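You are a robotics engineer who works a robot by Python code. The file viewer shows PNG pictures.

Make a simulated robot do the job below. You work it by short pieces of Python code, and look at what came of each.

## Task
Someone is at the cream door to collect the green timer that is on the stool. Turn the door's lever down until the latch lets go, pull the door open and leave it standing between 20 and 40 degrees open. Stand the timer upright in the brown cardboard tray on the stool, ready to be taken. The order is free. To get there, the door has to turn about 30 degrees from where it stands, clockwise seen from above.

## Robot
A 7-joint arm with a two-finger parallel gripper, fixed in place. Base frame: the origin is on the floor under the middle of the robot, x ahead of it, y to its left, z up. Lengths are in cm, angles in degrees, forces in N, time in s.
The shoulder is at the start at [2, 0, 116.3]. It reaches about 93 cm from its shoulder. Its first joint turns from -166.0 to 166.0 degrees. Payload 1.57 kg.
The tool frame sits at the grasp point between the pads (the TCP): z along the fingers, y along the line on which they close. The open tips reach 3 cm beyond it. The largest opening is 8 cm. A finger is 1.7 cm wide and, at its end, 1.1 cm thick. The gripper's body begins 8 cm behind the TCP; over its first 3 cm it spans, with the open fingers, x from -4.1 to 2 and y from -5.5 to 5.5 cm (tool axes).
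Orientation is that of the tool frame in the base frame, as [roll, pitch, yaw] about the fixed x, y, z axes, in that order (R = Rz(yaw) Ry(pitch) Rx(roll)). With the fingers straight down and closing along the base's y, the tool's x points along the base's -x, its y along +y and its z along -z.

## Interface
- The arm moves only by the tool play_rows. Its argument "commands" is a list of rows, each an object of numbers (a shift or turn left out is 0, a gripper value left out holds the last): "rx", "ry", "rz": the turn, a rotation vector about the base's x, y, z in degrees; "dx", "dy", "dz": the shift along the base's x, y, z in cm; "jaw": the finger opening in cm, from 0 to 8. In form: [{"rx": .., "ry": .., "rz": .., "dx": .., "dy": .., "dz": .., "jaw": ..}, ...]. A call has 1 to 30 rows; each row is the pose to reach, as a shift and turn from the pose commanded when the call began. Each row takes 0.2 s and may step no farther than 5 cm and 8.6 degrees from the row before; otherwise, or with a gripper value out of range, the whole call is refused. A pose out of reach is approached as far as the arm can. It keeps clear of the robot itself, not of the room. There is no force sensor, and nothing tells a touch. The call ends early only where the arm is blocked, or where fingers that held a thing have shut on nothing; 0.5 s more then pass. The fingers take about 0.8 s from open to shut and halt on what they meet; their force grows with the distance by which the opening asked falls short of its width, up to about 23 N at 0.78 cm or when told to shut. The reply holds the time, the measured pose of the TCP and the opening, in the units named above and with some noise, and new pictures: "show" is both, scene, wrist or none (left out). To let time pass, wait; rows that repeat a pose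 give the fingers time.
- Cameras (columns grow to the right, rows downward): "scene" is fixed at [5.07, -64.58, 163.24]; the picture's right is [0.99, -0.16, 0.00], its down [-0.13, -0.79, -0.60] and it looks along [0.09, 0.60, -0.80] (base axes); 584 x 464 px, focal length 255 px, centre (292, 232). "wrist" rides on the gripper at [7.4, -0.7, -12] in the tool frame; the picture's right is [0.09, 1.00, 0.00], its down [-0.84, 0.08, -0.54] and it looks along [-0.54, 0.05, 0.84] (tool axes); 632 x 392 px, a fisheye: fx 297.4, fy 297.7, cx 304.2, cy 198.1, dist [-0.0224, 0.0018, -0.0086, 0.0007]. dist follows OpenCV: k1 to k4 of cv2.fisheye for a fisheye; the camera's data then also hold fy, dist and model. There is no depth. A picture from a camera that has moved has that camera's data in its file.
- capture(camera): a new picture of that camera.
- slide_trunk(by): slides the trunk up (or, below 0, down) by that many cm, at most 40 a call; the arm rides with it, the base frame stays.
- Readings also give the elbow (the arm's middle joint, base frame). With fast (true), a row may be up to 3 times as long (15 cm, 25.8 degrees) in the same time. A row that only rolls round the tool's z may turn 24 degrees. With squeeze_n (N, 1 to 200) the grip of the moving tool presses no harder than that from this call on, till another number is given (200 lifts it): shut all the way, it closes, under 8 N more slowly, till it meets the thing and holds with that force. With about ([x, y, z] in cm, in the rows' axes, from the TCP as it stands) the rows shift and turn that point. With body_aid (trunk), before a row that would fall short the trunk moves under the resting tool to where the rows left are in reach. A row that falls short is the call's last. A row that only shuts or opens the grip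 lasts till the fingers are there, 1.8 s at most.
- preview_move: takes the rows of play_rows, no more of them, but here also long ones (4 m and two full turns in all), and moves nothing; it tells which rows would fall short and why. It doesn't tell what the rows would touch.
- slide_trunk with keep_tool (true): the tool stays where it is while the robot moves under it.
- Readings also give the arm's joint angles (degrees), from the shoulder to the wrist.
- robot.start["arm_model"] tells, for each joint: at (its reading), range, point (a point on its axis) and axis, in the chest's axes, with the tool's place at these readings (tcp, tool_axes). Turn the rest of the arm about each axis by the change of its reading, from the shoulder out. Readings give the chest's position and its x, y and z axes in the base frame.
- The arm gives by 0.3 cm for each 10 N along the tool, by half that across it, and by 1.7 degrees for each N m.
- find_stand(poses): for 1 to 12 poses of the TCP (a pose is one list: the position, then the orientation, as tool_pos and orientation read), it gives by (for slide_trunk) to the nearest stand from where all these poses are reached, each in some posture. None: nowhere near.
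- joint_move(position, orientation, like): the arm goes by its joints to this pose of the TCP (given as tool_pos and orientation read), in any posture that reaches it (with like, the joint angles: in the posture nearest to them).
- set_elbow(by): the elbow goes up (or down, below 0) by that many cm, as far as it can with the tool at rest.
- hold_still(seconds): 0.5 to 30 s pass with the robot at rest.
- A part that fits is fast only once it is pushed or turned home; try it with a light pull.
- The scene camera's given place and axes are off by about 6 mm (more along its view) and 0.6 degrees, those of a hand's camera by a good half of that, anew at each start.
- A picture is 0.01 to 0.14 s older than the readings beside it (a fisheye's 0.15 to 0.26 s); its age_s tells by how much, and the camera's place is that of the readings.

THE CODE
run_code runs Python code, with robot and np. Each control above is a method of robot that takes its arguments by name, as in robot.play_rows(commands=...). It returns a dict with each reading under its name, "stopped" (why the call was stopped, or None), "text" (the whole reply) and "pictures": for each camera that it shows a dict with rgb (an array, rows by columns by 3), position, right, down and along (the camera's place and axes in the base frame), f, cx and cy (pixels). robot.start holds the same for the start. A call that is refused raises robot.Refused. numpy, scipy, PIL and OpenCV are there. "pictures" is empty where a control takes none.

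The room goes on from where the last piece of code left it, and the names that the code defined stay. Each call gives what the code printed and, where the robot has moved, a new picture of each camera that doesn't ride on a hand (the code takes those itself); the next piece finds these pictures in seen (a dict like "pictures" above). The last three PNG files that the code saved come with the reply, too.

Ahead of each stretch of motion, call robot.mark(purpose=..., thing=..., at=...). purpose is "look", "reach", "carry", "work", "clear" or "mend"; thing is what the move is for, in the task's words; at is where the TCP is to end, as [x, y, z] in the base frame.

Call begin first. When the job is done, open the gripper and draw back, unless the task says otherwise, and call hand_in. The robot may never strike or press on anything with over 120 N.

Request:
begin()

```text
The code runs in /workdir/runs/start0.
time_s: 0.0
tool_pos: [37.56, -40.94, 121.58]
orientation: [-180.0, 0.0, -180.0]
finger_gap: 8.02
joint angles: [56.7, 28.7, 12.0, 71.0, -5.8, 80.8, -45.2]
elbow: [13.43, -16.7, 146.19]
trunk travel left (down, up): [-34.3, 13.7]
chest position: [-0.06, -0.04, 116.24]
chest axes: [[1.0, 0.0, 0.0], [0.0, 1.0, 0.0], [0.0, 0.0, 1.0]]
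at 0 s; pictures: scene
```

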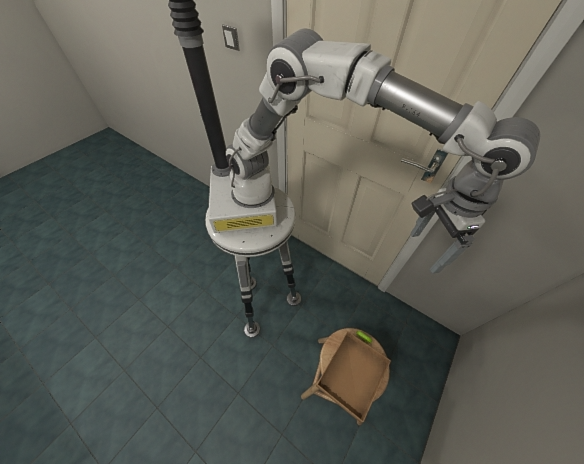

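```python
import numpy as np, json
from PIL import Image
s=robot.start
for k,v in s.items():
    if k!='pictures': print(k,v)
for k,p in s['pictures'].items():
    print(k,{a:b for a,b in p.items() if a!='rgb'})
sc=robot.capture(camera='scene'); wr=robot.capture(camera='wrist')
for r in (sc,wr):
  for k,p in r['pictures'].items():
    print(k,{a:b for a,b in p.items() if a!='rgb'})
S0=sc['pictures']['scene'];W0=wr['pictures']['wrist']
Image.fromarray(S0['rgb']).resize((584*3,464*3),Image.LANCZOS).save('s0.png')
Image.fromarray(W0['rgb']).resize((632*2,392*2),Image.LANCZOS).save('w0.png')
```

```text
stopped None
text time_s: 0.0
tool_pos: [37.56, -40.94, 121.58]
orientation: [-180.0, 0.0, -180.0]
finger_gap: 8.02
joint angles: [56.7, 28.7, 12.0, 71.0, -5.8, 80.8, -45.2]
elbow: [13.43, -16.7, 146.19]
trunk travel left (down, up): [-34.3, 13.7]
chest position: [-0.06, -0.04, 116.24]
chest axes: [[1.0, 0.0, 0.0], [0.0, 1.0, 0.0], [0.0, 0.0, 1.0]]
time_s 0.0
tool_pos [37.56, -40.94, 121.58]
orientation [-180.0, 0.0, -180.0]
finger_gap 8.02
joint angles [56.7, 28.7, 12.0, 71.0, -5.8, 80.8, -45.2]
elbow [13.43, -16.7, 146.19]
trunk travel left (down, up) [-34.3, 13.7]
chest position [-0.06, -0.04, 116.24]
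chest axes [[1.0, 0.0, 0.0], [0.0, 1.0, 0.0], [0.0, 0.0, 1.0]]
arm_model {'at': [56.7, 28.74, 11.99, 71.04, -5.79, 80.79, -45.25], 'range': [[-164.0, 164.0], [-84.0, 118.0], [-147.0, 147.0], [2.0, 147.0], [-164.0, 164.0], [-115.0, 115.0], [-172.0, 172.0]], 'point': [[2.0, 0.0, -14.0], [2.0, 0.0, 0.0], [4.85, -4.34, 9.47], [13.71, -16.53, 29.96], [21.41, -24.78, 31.57], [37.49, -40.98, 27.88], [37.49, -40.98, 20.88]], 'axis': [[0.0, 0.0, -1.0], [0.8358, 0.549, 0.0], [0.264, -0.4019, 0.8768], [0.7175, 0.6893, 0.0999], [0.6954, -0.7006, -0.1599], [0.7098, 0.7044, 0.0004], [0.0004, 0.0001, -1.0]], 'slides': [False, False, False, False, False, False, False], 'tcp': [37.5, -40.98, 5.38], 'tool_axes': [[-1.0, -0.0005, -0.0004], [-0.0005, 1.0, 0.0001], [0.0004, 0.0001, -1.0]]}
scene {'position': array([  5.07, -64.58, 163.24]), 'right': array([ 0.9875, -0.1575,  0.    ]), 'down': array([-0.1257, -0.7879, -0.6028]), 'along': array([ 0.0949,  0.5953, -0.7979]), 'f': 255.2, 'cx': 292.0, 'cy': 232.0, 'age_s': 0.116}
wrist {'position': array([ 30.02, -41.64, 133.67]), 'right': array([-9.170e-02,  9.958e-01, -6.000e-04]), 'down': array([0.8371, 0.0774, 0.5416]), 'along': array([ 0.5394,  0.0491, -0.8406]), 'f': 297.4, 'cx': 304.2, 'cy': 198.1, 'fy': 297.7, 'dist': array([-0.0224,  0.0018, -0.0086,  0.0007]), 'model': 'fisheye', 'age_s': 0.18}
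scene {'position': array([  5.07, -64.58, 163.24]), 'right': array([ 0.9875, -0.1575,  0.    ]), 'down': array([-0.1257, -0.7879, -0.6028]), 'along': array([ 0.0949,  0.5953, -0.7979]), 'f': 255.2, 'cx': 292.0, 'cy': 232.0, 'age_s': 0.116}
wrist {'position': array([ 30.02, -41.64, 133.67]), 'right': array([-9.170e-02,  9.958e-01, -6.000e-04]), 'down': array([0.8371, 0.0774, 0.5416]), 'along': array([ 0.5394,  0.0491, -0.8406]), 'f': 297.4, 'cx': 304.2, 'cy': 198.1, 'fy': 297.7, 'dist': array([-0.0224,  0.0018, -0.0086,  0.0007]), 'model': 'fisheye', 'age_s': 0.18}
at 0 s; pictures: s0.png, w0.png
```

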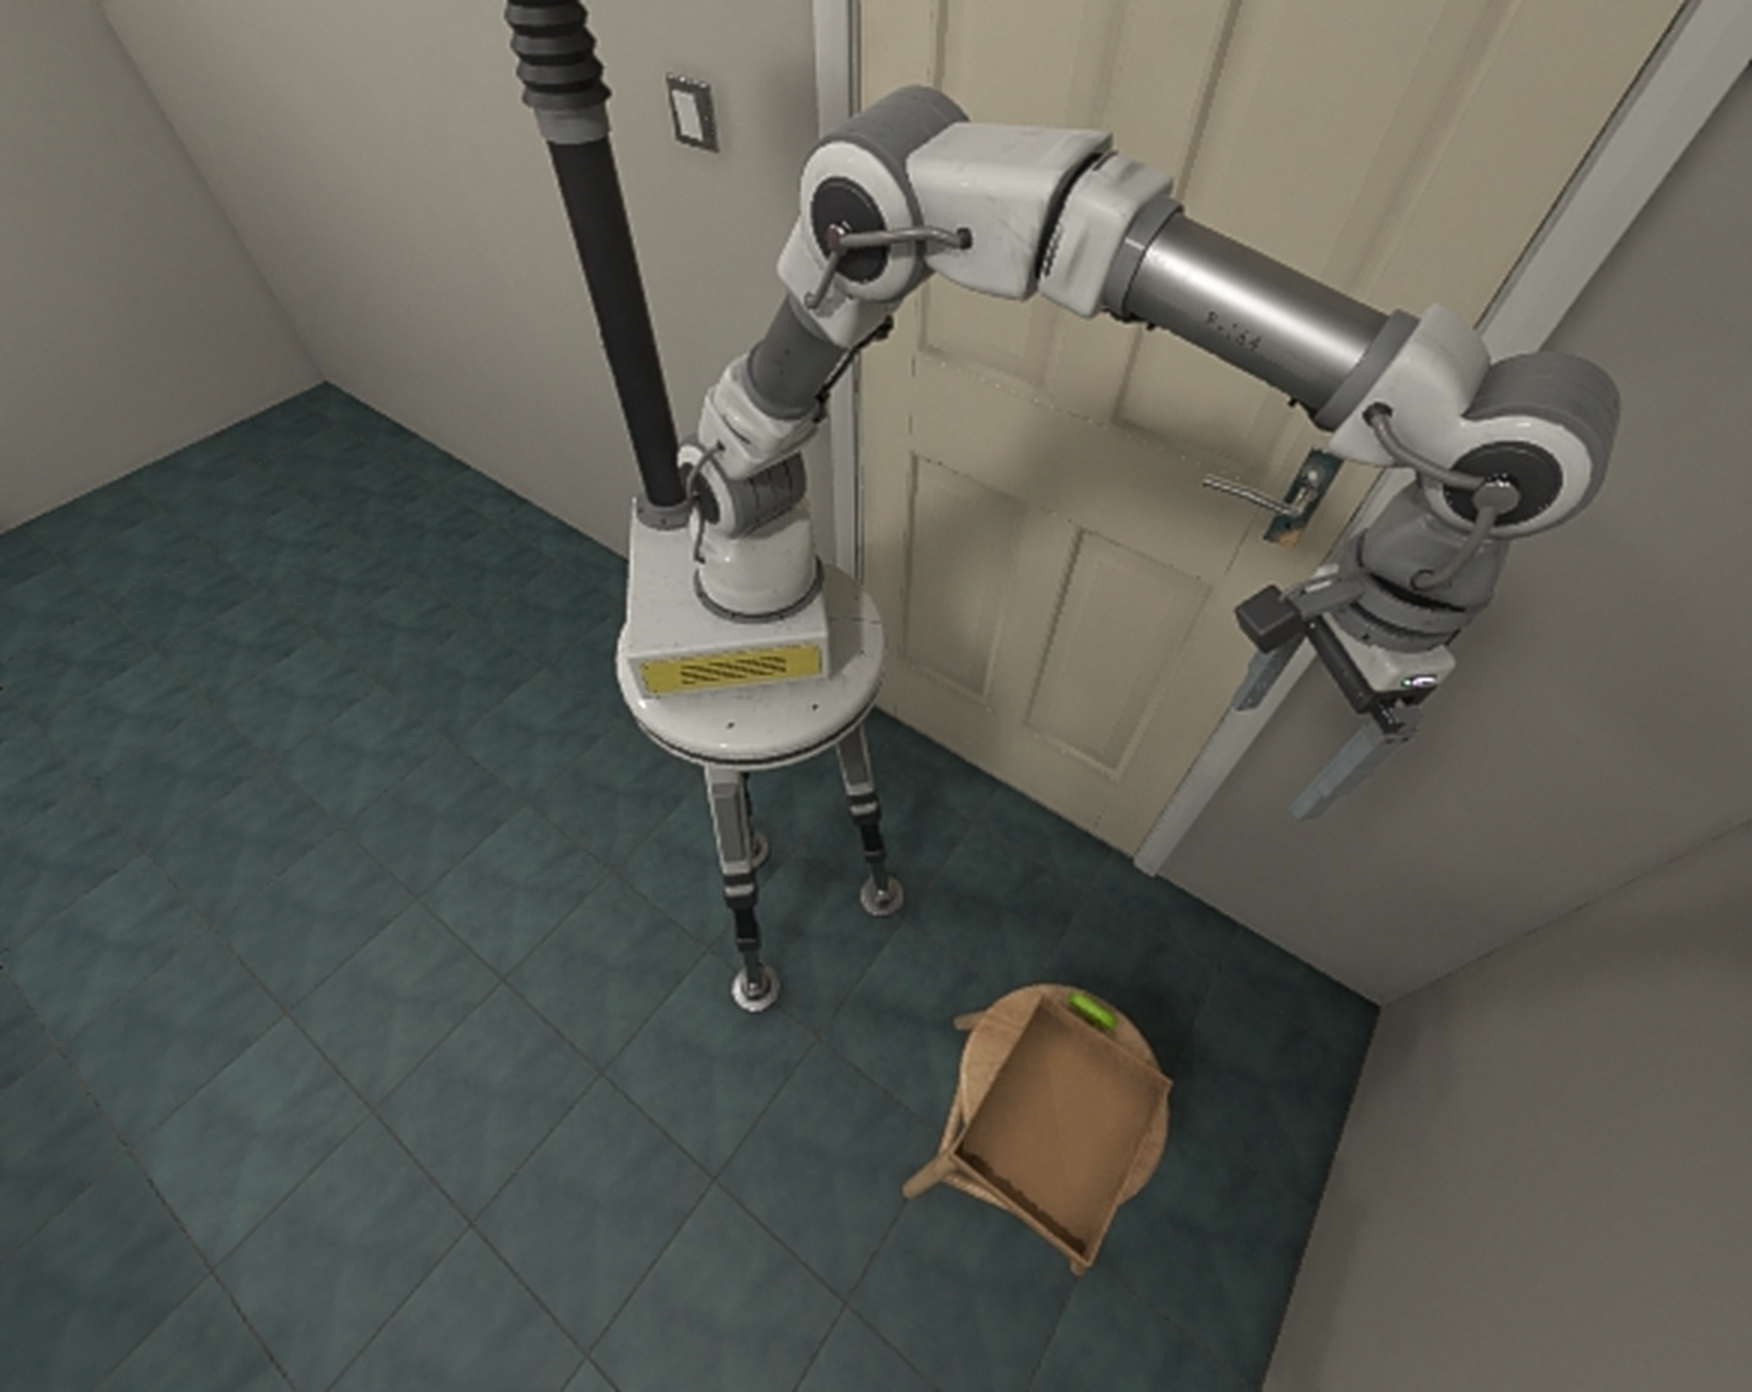

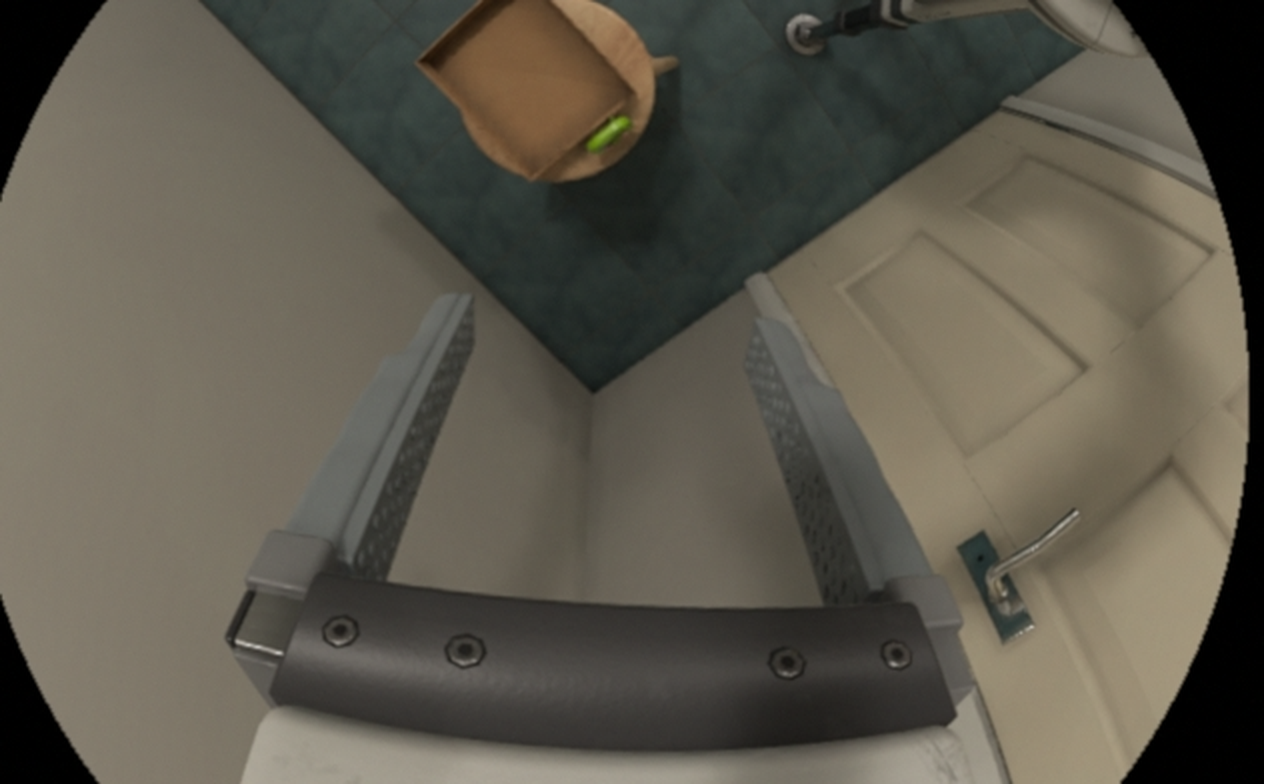

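```python
import cv2
from scipy.spatial.transform import Rotation as Rot
def ray(P,u,v):
    if P.get('model')=='fisheye':
        xd=(u-P['cx'])/P['f']; yd=(v-P['cy'])/P['fy']
        td=np.hypot(xd,yd); th=td; k=P['dist']
        for _ in range(30):
            f=th*(1+k[0]*th**2+k[1]*th**4+k[2]*th**6+k[3]*th**8)-td
            df=1+3*k[0]*th**2+5*k[1]*th**4+7*k[2]*th**6+9*k[3]*th**8
            th-=f/df
        d=np.array([np.sin(th)*xd/max(td,1e-9),np.sin(th)*yd/max(td,1e-9),np.cos(th)])
    else:
        d=np.array([(u-P['cx'])/P['f'],(v-P['cy'])/P['f'],1.])
    w=d[0]*np.array(P['right'])+d[1]*np.array(P['down'])+d[2]*np.array(P['along'])
    return np.array(P['position'],float),w/np.linalg.norm(w)
def proj(P,X):
    d=np.array(X,float)-P['position']
    x,y,z=d@P['right'],d@P['down'],d@P['along']
    if P.get('model')=='fisheye':
        r=np.hypot(x,y); th=np.arctan2(r,z);k=P['dist']
        td=th*(1+k[0]*th**2+k[1]*th**4+k[2]*th**6+k[3]*th**8)
        return np.array([P['cx']+P['f']*td*x/r,P['cy']+P['fy']*td*y/r])
    return np.array([P['cx']+P['f']*x/z,P['cy']+P['f']*y/z])
def onz(P,u,v,z):
    o,d=ray(P,u,v); return o+d*(z-o[2])/d[2]
def onplane(P,u,v,p0,n):
    o,d=ray(P,u,v); return o+d*((np.array(p0)-o)@n)/(d@n)
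def tri(*obs):
    A=np.zeros((3,3));b=np.zeros(3);rs=[]
    for P,u,v in obs:
        o,d=ray(P,u,v);M=np.eye(3)-np.outer(d,d);A+=M;b+=M@o;rs.append((o,M))
    X=np.linalg.solve(A,b)
    return X.round(2),[round(float(np.linalg.norm(M@(X-o))),2) for o,M in rs]
def avgcap(cam,n=8):
    ps=[robot.capture(camera=cam)['pictures'][cam] for _ in range(n)]
    P=dict(ps[-1]);P['rgb']=np.mean([p['rgb'].astype(float) for p in ps],0).round().astype(np.uint8)
    for k in ('position','right','down','along'): P[k]=np.mean([p[k] for p in ps],0)
    return P
from PIL import ImageDraw
def zoom(P,box,sc,name,gain=1.0,pts=None,step=10):
    x0,y0,x1,y1=box
    a=np.clip(P['rgb'][y0:y1,x0:x1].astype(float)*gain,0,255).astype(np.uint8)
    im=Image.fromarray(a).resize(((x1-x0)*sc,(y1-y0)*sc),Image.BICUBIC)
    d=ImageDraw.Draw(im)
    for x in range((x0//step+1)*step,x1,step):
        X=(x-x0+.5)*sc; d.line([(X,0),(X,8)],fill='yellow'); d.text((X-8,10),str(x),fill='yellow')
    for y in range((y0//step+1)*step,y1,step):
        Y=(y-y0+.5)*sc; d.line([(0,Y),(8,Y)],fill='yellow'); d.text((10,Y-5),str(y),fill='yellow')
    if pts is not None:
        for p in pts:
            q=proj(P,p) if len(p)==3 else p
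            X=(q[0]-x0+.5)*sc;Y=(q[1]-y0+.5)*sc
            d.ellipse([X-2,Y-2,X+2,Y+2],fill='red')
    im.save(name)
S0=avgcap('scene');W0=avgcap('wrist')
zoom(S0,(385,135,465,195),14,'a.png',1.3)
zoom(W0,(470,245,560,330),12,'b.png',1.3)
print(robot.capture(camera='scene')['text'])
```

```text
taken
at 0 s; pictures: a.png, b.png
```

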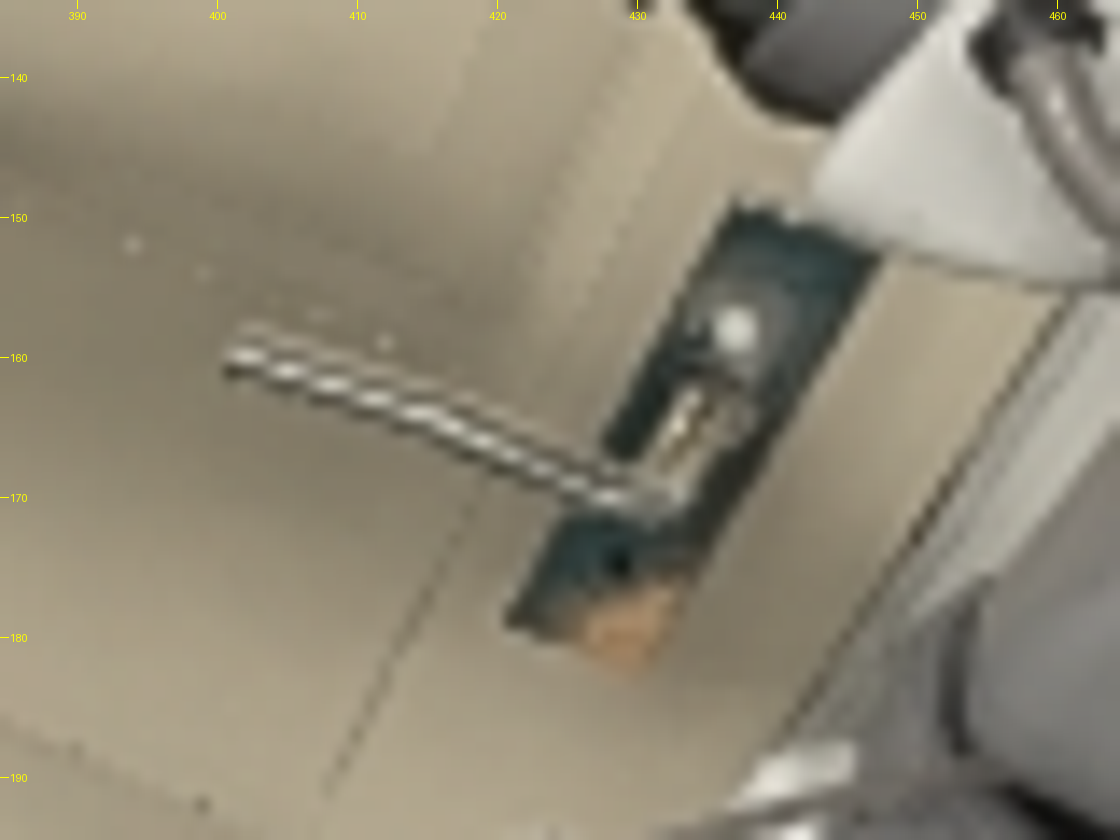

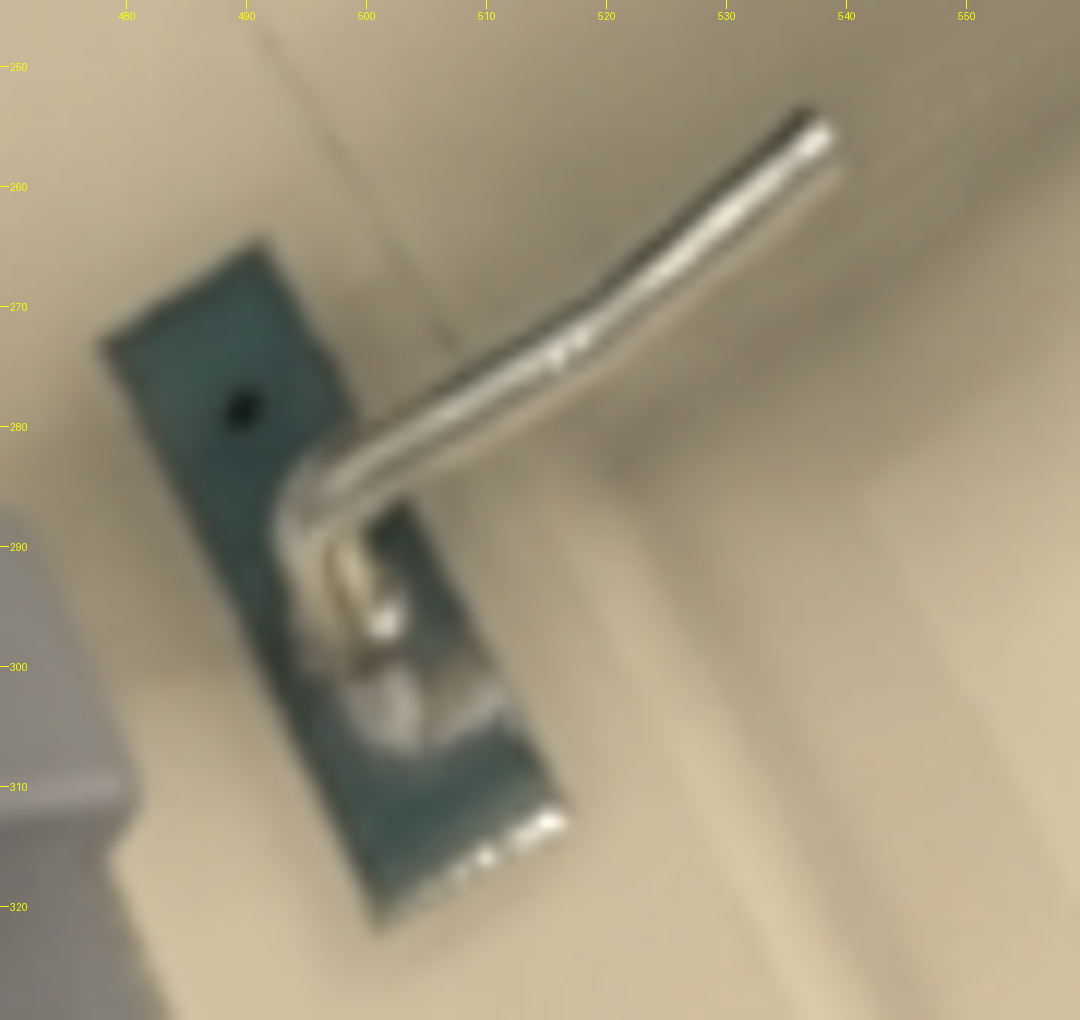

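```python
print('tip',tri((S0,401,159.7),(W0,538,255.5)))
print('bend',tri((S0,431,170),(W0,496.5,286)))
print('key',tri((S0,428.7,174.5),(W0,489.6,278.6)))
print('plate BL',tri((S0,420.3,179.2),(W0,491.2,264)))
print('plate BR',tri((S0,430,183),(W0,477.7,273)))
print('plate TL',tri((S0,437,148.5),(W0,517,312.5)))
print('plate TR',tri((S0,447.8,152.5),(W0,501,322)))
zoom(S0,(295,315,405,435),9,'a.png',1.3)
zoom(W0,(200,0,350,100),8,'b.png',1.3)
zoom(S0,(260,180,470,350),6,'c.png',1.5)
```

```text
tip (array([ 60.89,  10.97, 100.32]), [0.31, 0.31])
bend (array([ 67.69,   1.27, 101.99]), [0.24, 0.24])
key (array([71.81,  5.28, 95.93]), [0.43, 0.43])
plate BL (array([70.89,  7.3 , 92.  ]), [0.4, 0.4])
plate BR (array([70.9 ,  1.53, 94.87]), [0.4, 0.4])
plate TL (array([ 68.89,   4.8 , 108.58]), [0.36, 0.36])
plate TR (array([ 71.15,   1.62, 108.81]), [0.4, 0.4])
at 0 s; pictures: a.png, b.png, c.png
```

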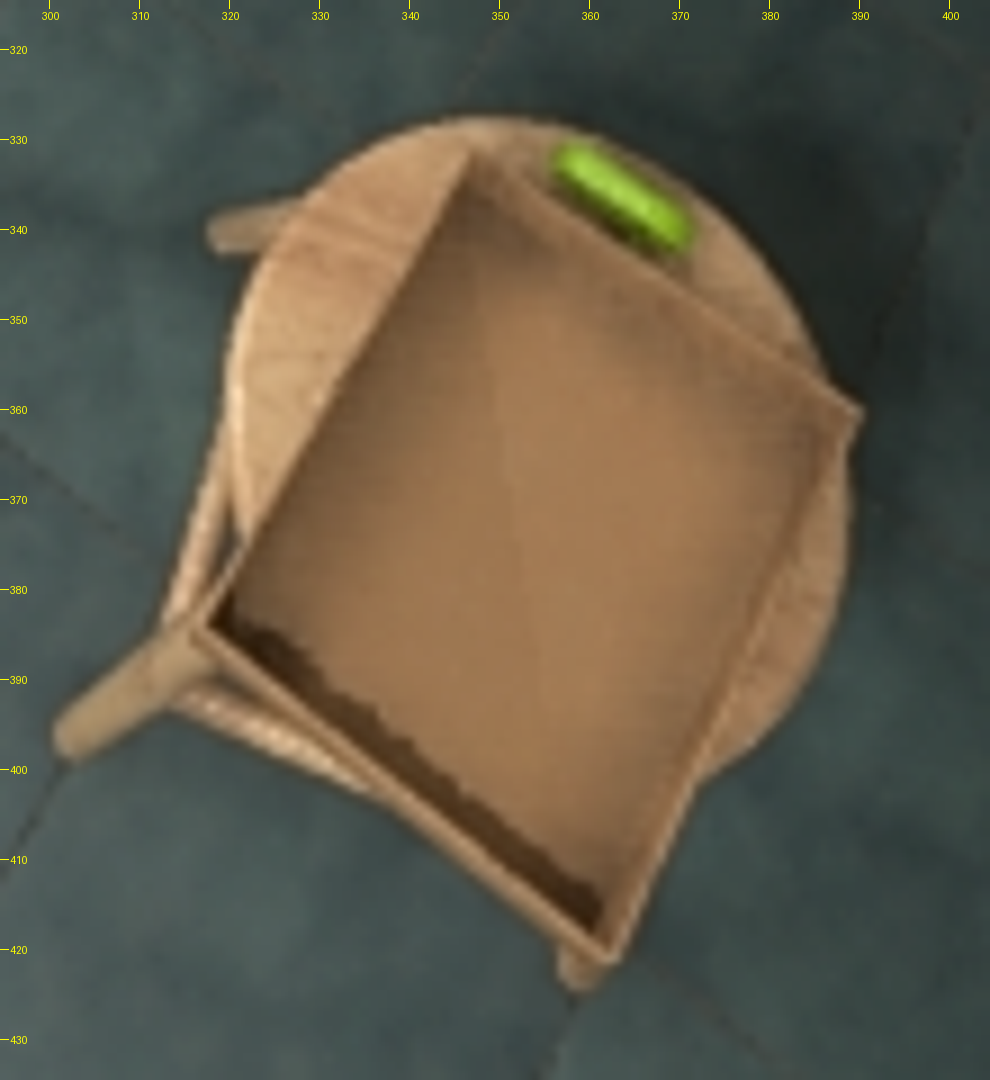

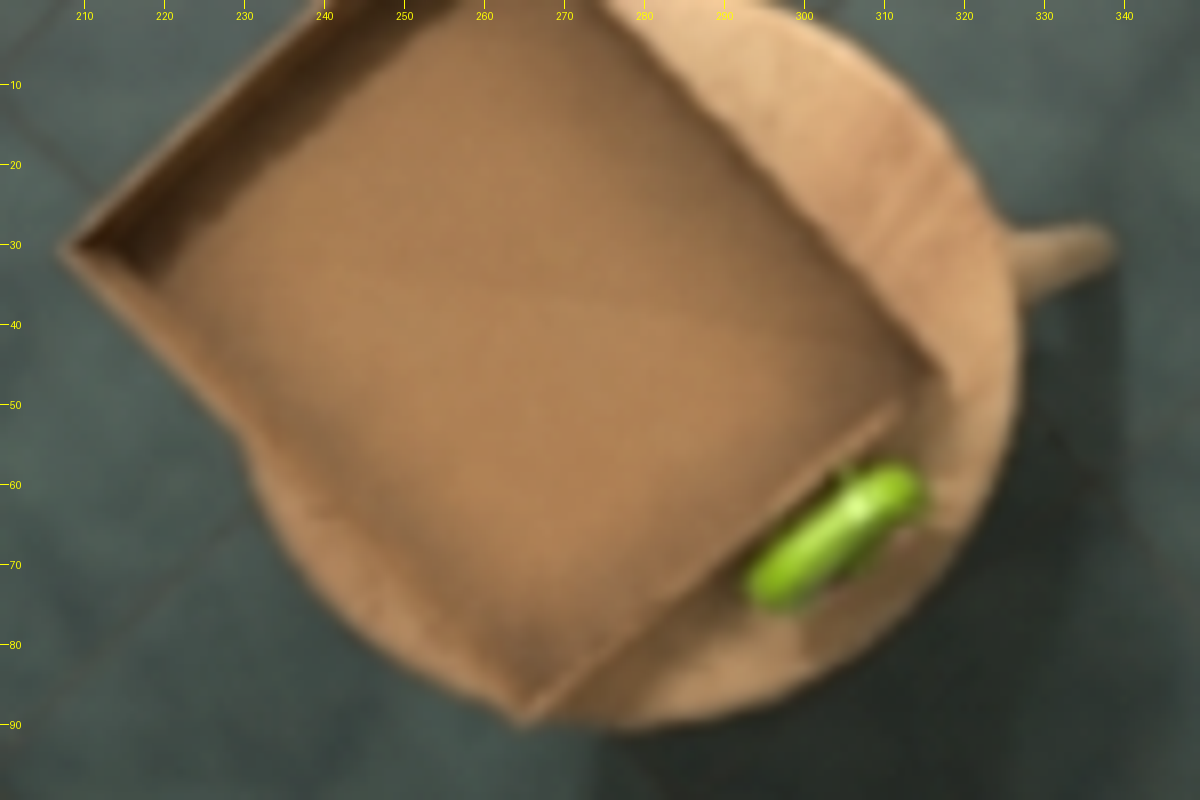

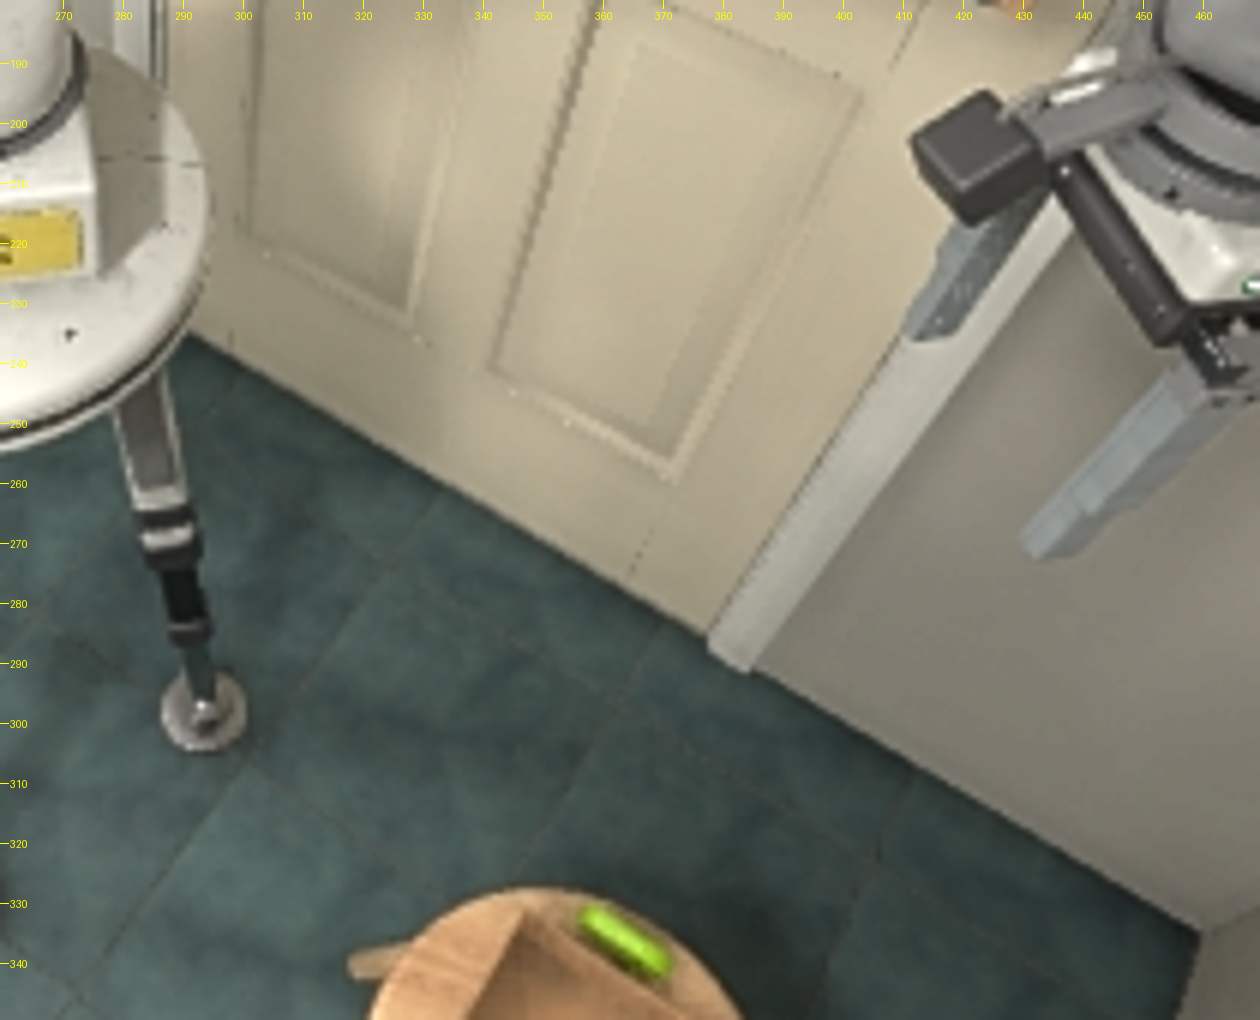

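```python
for n,(u,v) in dict(doorL=(291,234.7),doorR=(377,285.5),frameL=(377.5,288),frameR=(384,291.7),corner=(459.3,334.5),farcorner=(108.5,126.7)).items():
    print(n,onz(S0,u,v,0).round(1))
print('tray A',tri((S0,362.7,422),(W0,206.5,30.7)))
print('tray B',tri((S0,390.7,360),(W0,265,90.3)))
print('tray C',tri((S0,347,331),(W0,317.8,46)))
print('timer',tri((S0,364,336.3),(W0,304,66.5)))
print('corner',tri((S0,459.3,334.5),(W0,296.8,196.3)))
zoom(W0,(280,10,560,220),5,'b.png',1.4)
zoom(W0,(470,20,630,140),8,'c.png',1.4)
zoom(S0,(250,0,330,200),6,'a.png',1.4)
```

```text
doorL [23.3 54.7  0. ]
doorR [75.3  2.1  0. ]
frameL [74.9  0.3  0. ]
frameR [78.4 -3.   0. ]
corner [113.7 -37.    0. ]
farcorner [-162.4  242.7    0. ]
tray A (array([ 30.56, -68.17,  50.6 ]), [0.76, 0.76])
tray B (array([ 47.76, -50.7 ,  51.16]), [0.6, 0.6])
tray C (array([ 33.99, -37.06,  50.1 ]), [0.74, 0.74])
timer (array([ 40.18, -40.37,  50.98]), [0.62, 0.62])
corner (array([111.17, -37.9 ,   4.88]), [0.64, 0.64])
at 0 s; pictures: b.png, c.png, a.png
```

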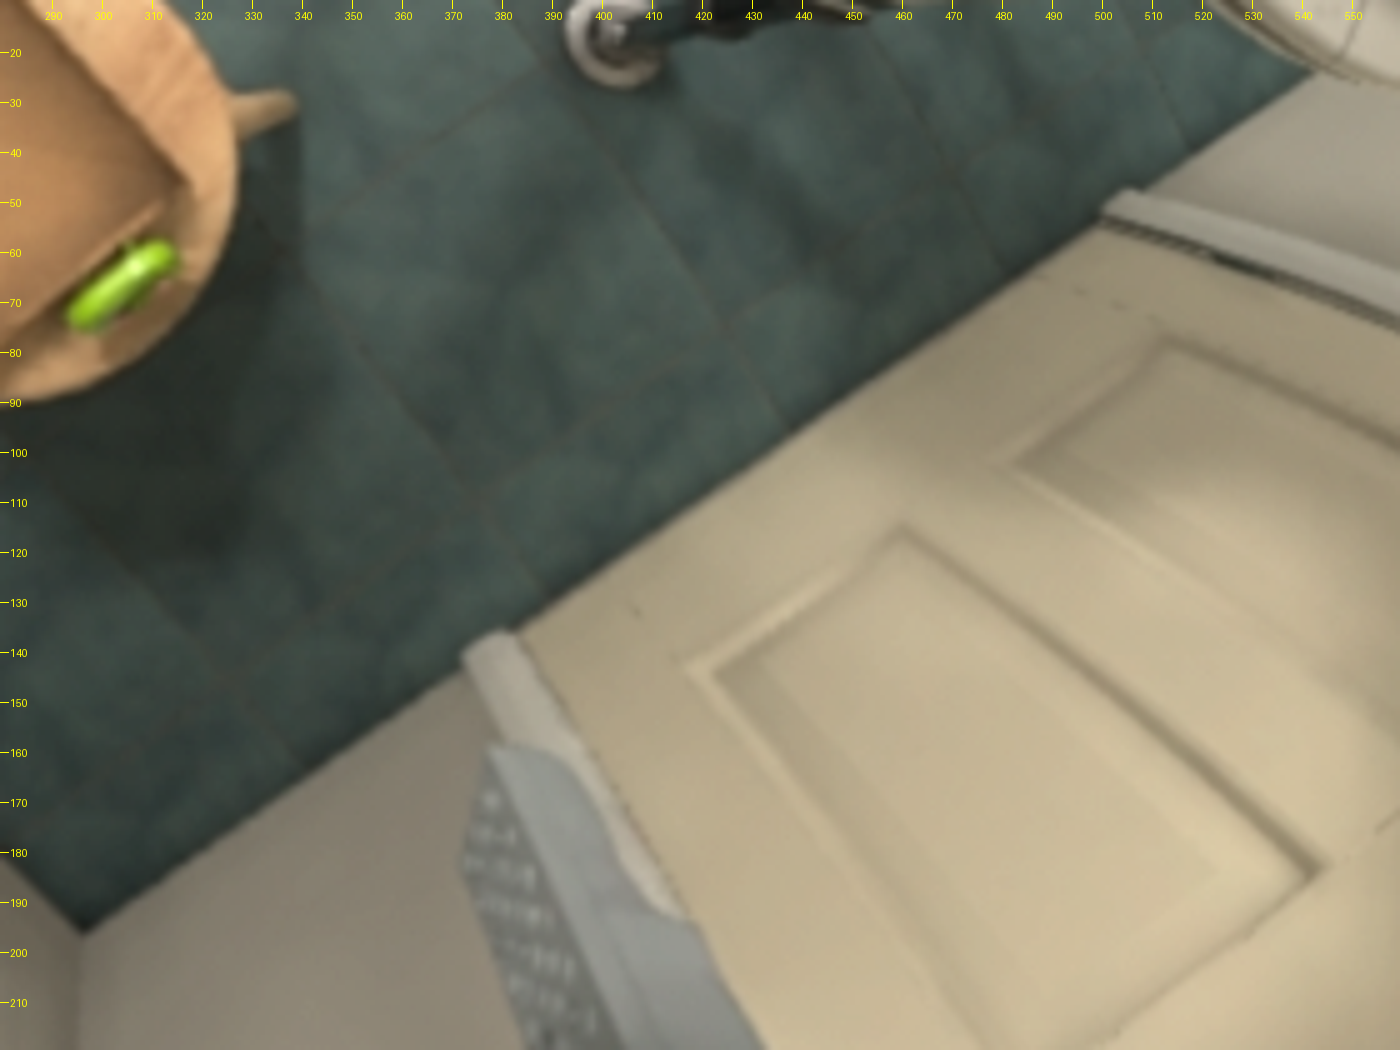

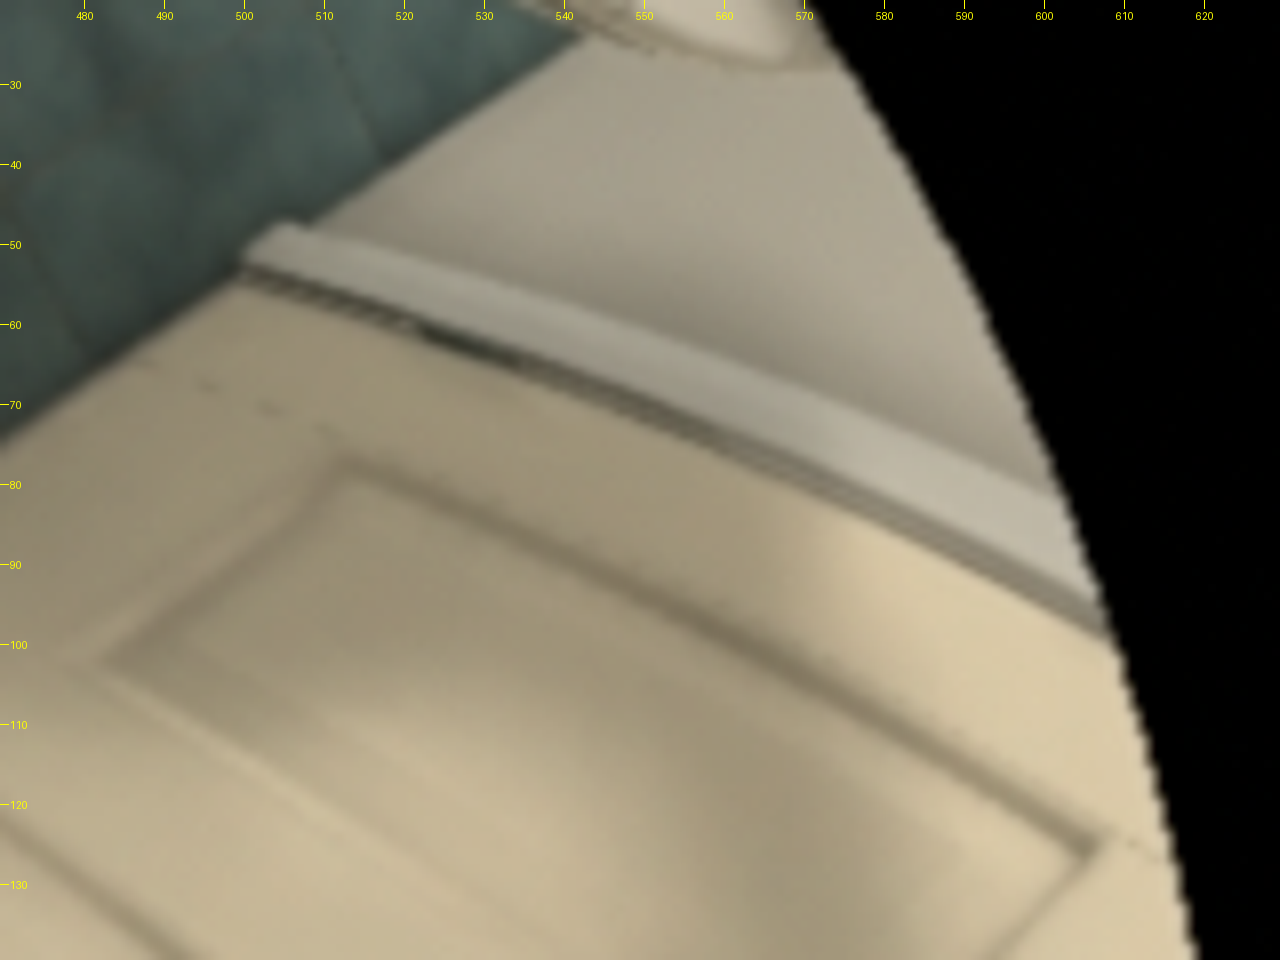

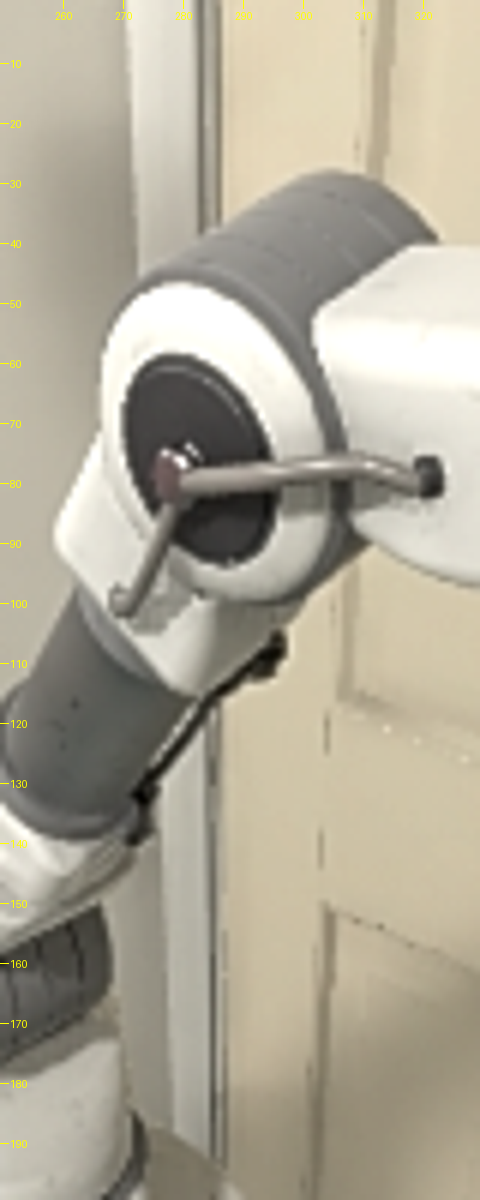

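```python
for n,(u,v) in dict(doorHinge=(498.7,55),frameHL=(499.5,51.5),frameHR=(505,47),doorR=(382.5,136),frameL=(380,135.5),frameR=(371.5,140.5),corner=(296.3,196.3),wall=(542,24),mid=(440,95.5)).items():
    print(n,onz(W0,u,v,0).round(1),onz(W0,u,v,1).round(1))
for (u,v) in [(286,10),(286.3,120),(286.5,190)]:
    o,d=ray(S0,u,v); print(np.degrees(np.arctan2(d[1],d[0])))
    print(onplane(S0,u,v,[75,1.5,0],np.array([.711,.703,0])).round(1))
print('foot',onz(S0,293.3,298,1).round(1),onz(W0,402.5,17,1).round(1))
print('feet',onz(S0,251.6,328.8,1).round(1))
print('wall2',onz(S0,421,463,0).round(1),onz(W0,100,0,0).round(1))
help(robot.find_stand); help(robot.play_rows); help(robot.preview_move); help(robot.joint_move); help(robot.slide_trunk)
```

```text
doorHinge [21.2 56.1  0. ] [21.3 55.4  1. ]
frameHL [19.2 56.2  0. ] [19.3 55.5  1. ]
frameHR [15.6 59.3  0. ] [15.7 58.6  1. ]
doorR [76.4  1.   0. ] [76.   0.6  1. ]
frameL [76.3 -0.4  0. ] [75.9 -0.7  1. ]
frameR [79.4 -4.1  0. ] [79.  -4.4  1. ]
corner [115.  -38.1   0. ] [114.4 -38.2   1. ]
wall [-8.1 84.6  0. ] [-7.8 83.6  1. ]
mid [50.8 26.3  0. ] [50.7 25.8  1. ]
81.97728972795296
[ 21.9  55.2 137.7]
82.28246705119325
[21.4 55.7 95.3]
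82.62267114871177
[20.7 56.4 47.2]
foot [16.5  1.9  1. ] [17.5  0.3  1. ]
feet [-12.2 -13.8   1. ]
wall2 [ 63.4 -88.6   0. ] [   7.6 -146.7    0. ]
Help on function call in module __main__:

call(**given)

Help on function call in module __main__:

call(**given)

Help on function call in module __main__:

call(**given)

Help on function call in module __main__:

call(**given)

Help on function call in module __main__:

call(**given)
at 0 s; pictures: none, as the robot has not moved
```

```python
def eul(R): return Rot.from_matrix(R).as_euler('xyz',degrees=True)
def mat(e): return Rot.from_euler('xyz',e,degrees=True).as_matrix()
def rv(v): return Rot.from_rotvec(np.array(v,float),degrees=True).as_matrix()
Z=np.array([0,0,1.])
Rdown=mat([-180,0,-180])
H=np.array([20.3,55.5,0]); dd=np.array([.7071,-.7071,0]); nin=np.array([.7071,.7071,0])
piv=np.array([67.7,1.3,101.5]); G=piv-dd*8
def doorpose(tilt,lev,ang,sgn=-1):
    a=np.cos(np.radians(tilt))*nin-np.sin(np.radians(tilt))*Z
    x=sgn*dd; y=np.cross(a,x); R=np.c_[x,y,a]
    Rl=rv(-nin*lev)
    p=piv+Rl@(G-piv); R=Rl@R
    Rd=rv(-Z*ang)
    return H+Rd@(p-H),Rd@R
print(doorpose(45,40,0))
def P6(p,R): return [float(v) for v in list(p)+list(eul(R))]
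tp=[P6([40.2,-40.4,48],rv(Z*45)@Rdown),P6([32,-53,48],rv(Z*45)@Rdown),P6([40.2,-40.4,48],rv(-Z*45)@Rdown),P6([32,-53,48],rv(-Z*45)@Rdown)]
print(robot.find_stand(poses=tp)['text'])
for tilt in (0,30,45,60):
  for sgn in (-1,1):
    dp=[P6(*doorpose(tilt,l,a,sgn)) for l,a in [(0,0),(45,0),(45,5),(0,10),(0,20),(0,30)]]
    print(tilt,sgn,robot.find_stand(poses=dp)['text'],'|',robot.find_stand(poses=tp+dp)['text'])
```

```text
(array([63.36661545,  5.63338455, 96.35778947]), array([[-0.54167307,  0.17861013,  0.82138645],
       [ 0.54167307,  0.82138028,  0.17860396],
       [-0.64277632,  0.54166787, -0.54167826]]))
by: -30.0
0 -1 by: None | by: None
0 1 by: None | by: None
30 -1 by: -30.0 | by: -30.0
30 1 by: -30.0 | by: -30.0
45 -1 by: -20.0 | by: -30.0
45 1 by: -20.0 | by: -30.0
60 -1 by: -20.0 | by: -30.0
60 1 by: -20.0 | by: -30.0
at 0 s; pictures: scene
```

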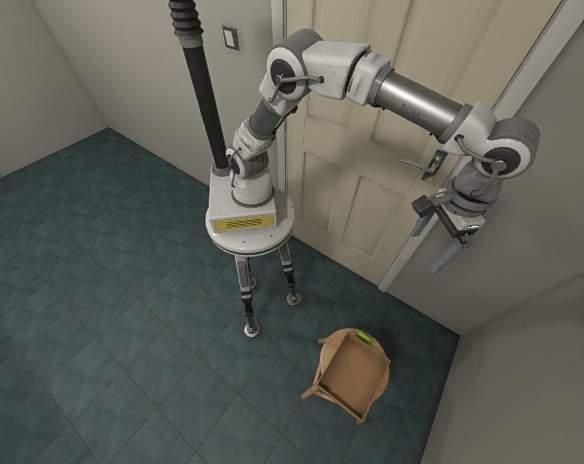

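```python
robot.mark(purpose='reach',thing='green timer',at=[40.2,-40.4,49])
r=robot.slide_trunk(by=-30)
print(r['text'])
W1=avgcap('wrist',4);S1=avgcap('scene',4)
Image.fromarray(W1['rgb']).resize((632*2,392*2),Image.LANCZOS).save('w.png')
print(proj(W1,[40.2,-40.4,51]))
zoom(W1,(260,40,360,130),11,'a.png',1.3)
```

```text
time_s: 4.2
tool_pos: [37.68, -40.94, 91.74]
orientation: [-180.0, 0.0, -180.0]
finger_gap: 8.02
joint angles: [56.7, 28.8, 12.1, 70.9, -5.9, 80.9, -45.2]
elbow: [13.75, -16.95, 116.21]
trunk travel left (down, up): [-4.3, 43.7]
chest position: [-0.05, 0.05, 86.33]
chest axes: [[1.0, 0.0, 0.0], [0.0, 1.0, 0.0], [0.0, 0.0, 1.0]]
[306.50488557  84.31248181]
at 4 s; pictures: scene, w.png, a.png
```

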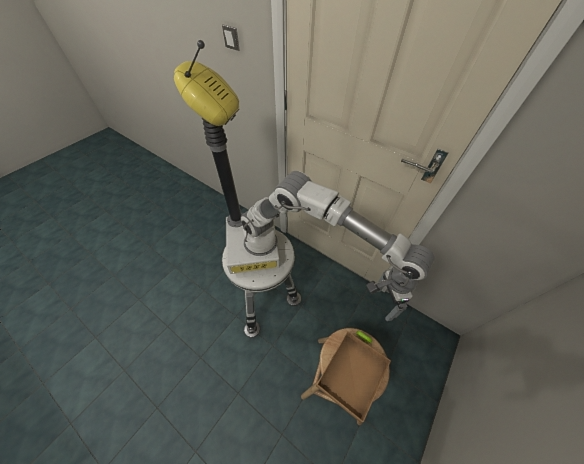

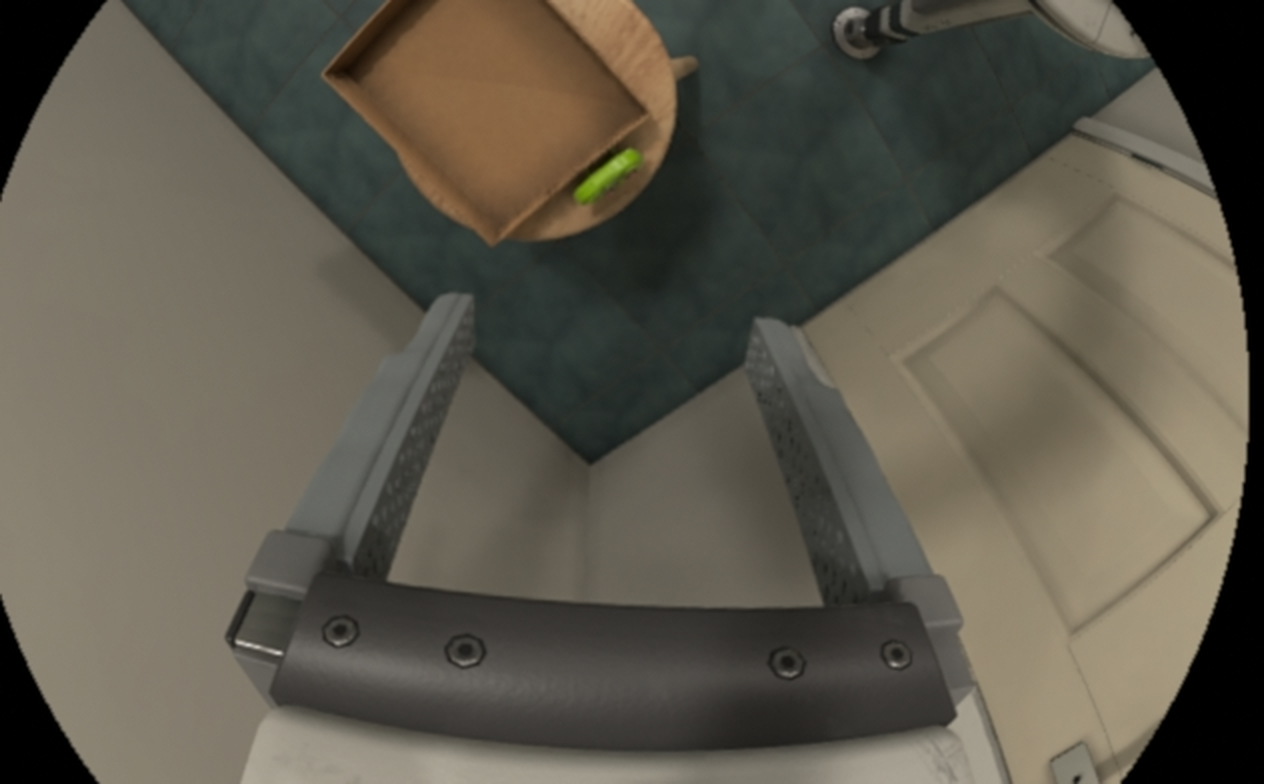

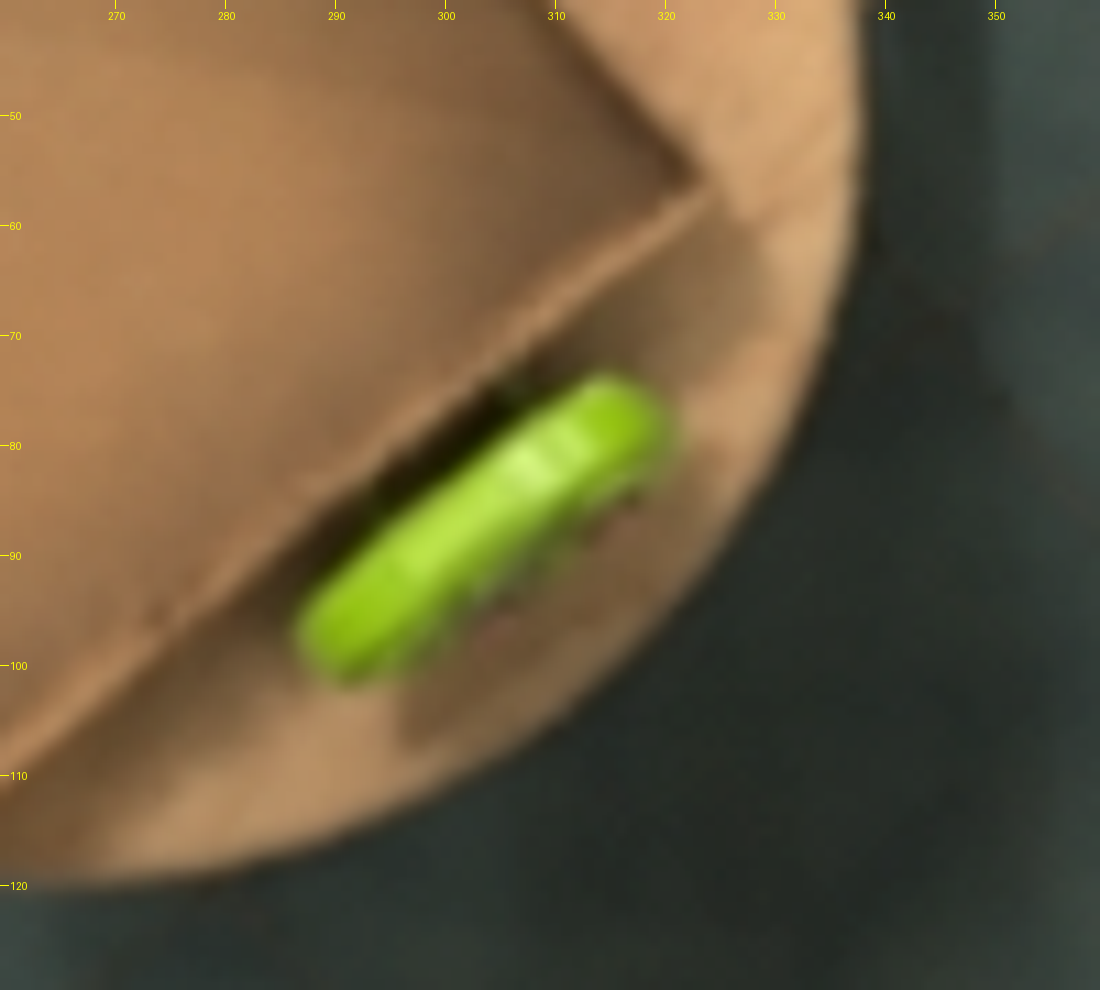

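```python
zoom(W1,(150,0,360,135),6,'b.png',1.3)
zoom(S1,(340,320,395,365),20,'a.png',1.4)
print('tray A',tri((S0,362.7,422),(W0,206.5,30.7),(W1,160.5,37)),tri((W0,206.5,30.7),(W1,160.5,37)))
print('tray B',tri((S0,390.7,360),(W0,265,90.3),(W1,246.3,123)),tri((W0,265,90.3),(W1,246.3,123)))
print('tray C',tri((S0,347,331),(W0,317.8,46),(W1,324.5,56.5)))
print('timer',tri((S0,364,336.3),(W0,304,66.5),(W1,303.5,87)),tri((W0,304,66.5),(W1,303.5,87)))
for z in (48,50,52,54):
    print(z,[onz(P,u,v,z).round(1) for P,u,v in [(W1,288.5,100),(W1,318.5,75.5),(W0,294,74),(W0,314,59),(S0,356.5,331.5),(S0,371.3,341.3)]])
```

```text
tray A (array([ 30.94, -68.28,  50.37]), [1.09, 0.48, 0.71]) (array([ 31.43, -69.1 ,  49.12]), [0.24, 0.24])
tray B (array([ 47.75, -50.72,  51.87]), [0.79, 0.43, 0.38]) (array([ 48.24, -50.92,  51.51]), [0.08, 0.08])
tray C (array([ 34.29, -37.28,  50.06]), [1.11, 0.38, 0.74])
timer (array([ 40.23, -40.59,  51.68]), [0.87, 0.38, 0.48]) (array([ 40.5 , -40.84,  52.23]), [0.06, 0.06])
48 [array([ 44.2, -43.4,  48. ]), array([ 38.8, -38.3,  48. ]), array([ 43.5, -43.4,  48. ]), array([ 38.6, -38.1,  48. ]), array([ 38. , -36.9,  48. ]), array([ 43. , -41.8,  48. ])]
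50 [array([ 43.7, -43.4,  50. ]), array([ 38.5, -38.4,  50. ]), array([ 43.2, -43.3,  50. ]), array([ 38.4, -38.2,  50. ]), array([ 37.5, -37.4,  50. ]), array([ 42.4, -42.2,  50. ])]
52 [array([ 43.2, -43.3,  52. ]), array([ 38.2, -38.5,  52. ]), array([ 42.9, -43.3,  52. ]), array([ 38.2, -38.3,  52. ]), array([ 36.9, -37.8,  52. ]), array([ 41.7, -42.6,  52. ])]
54 [array([ 42.7, -43.2,  54. ]), array([ 37.9, -38.6,  54. ]), array([ 42.6, -43.2,  54. ]), array([ 38. , -38.4,  54. ]), array([ 36.3, -38.3,  54. ]), array([ 41.1, -43. ,  54. ])]
at 4 s; pictures: b.png, a.png
```

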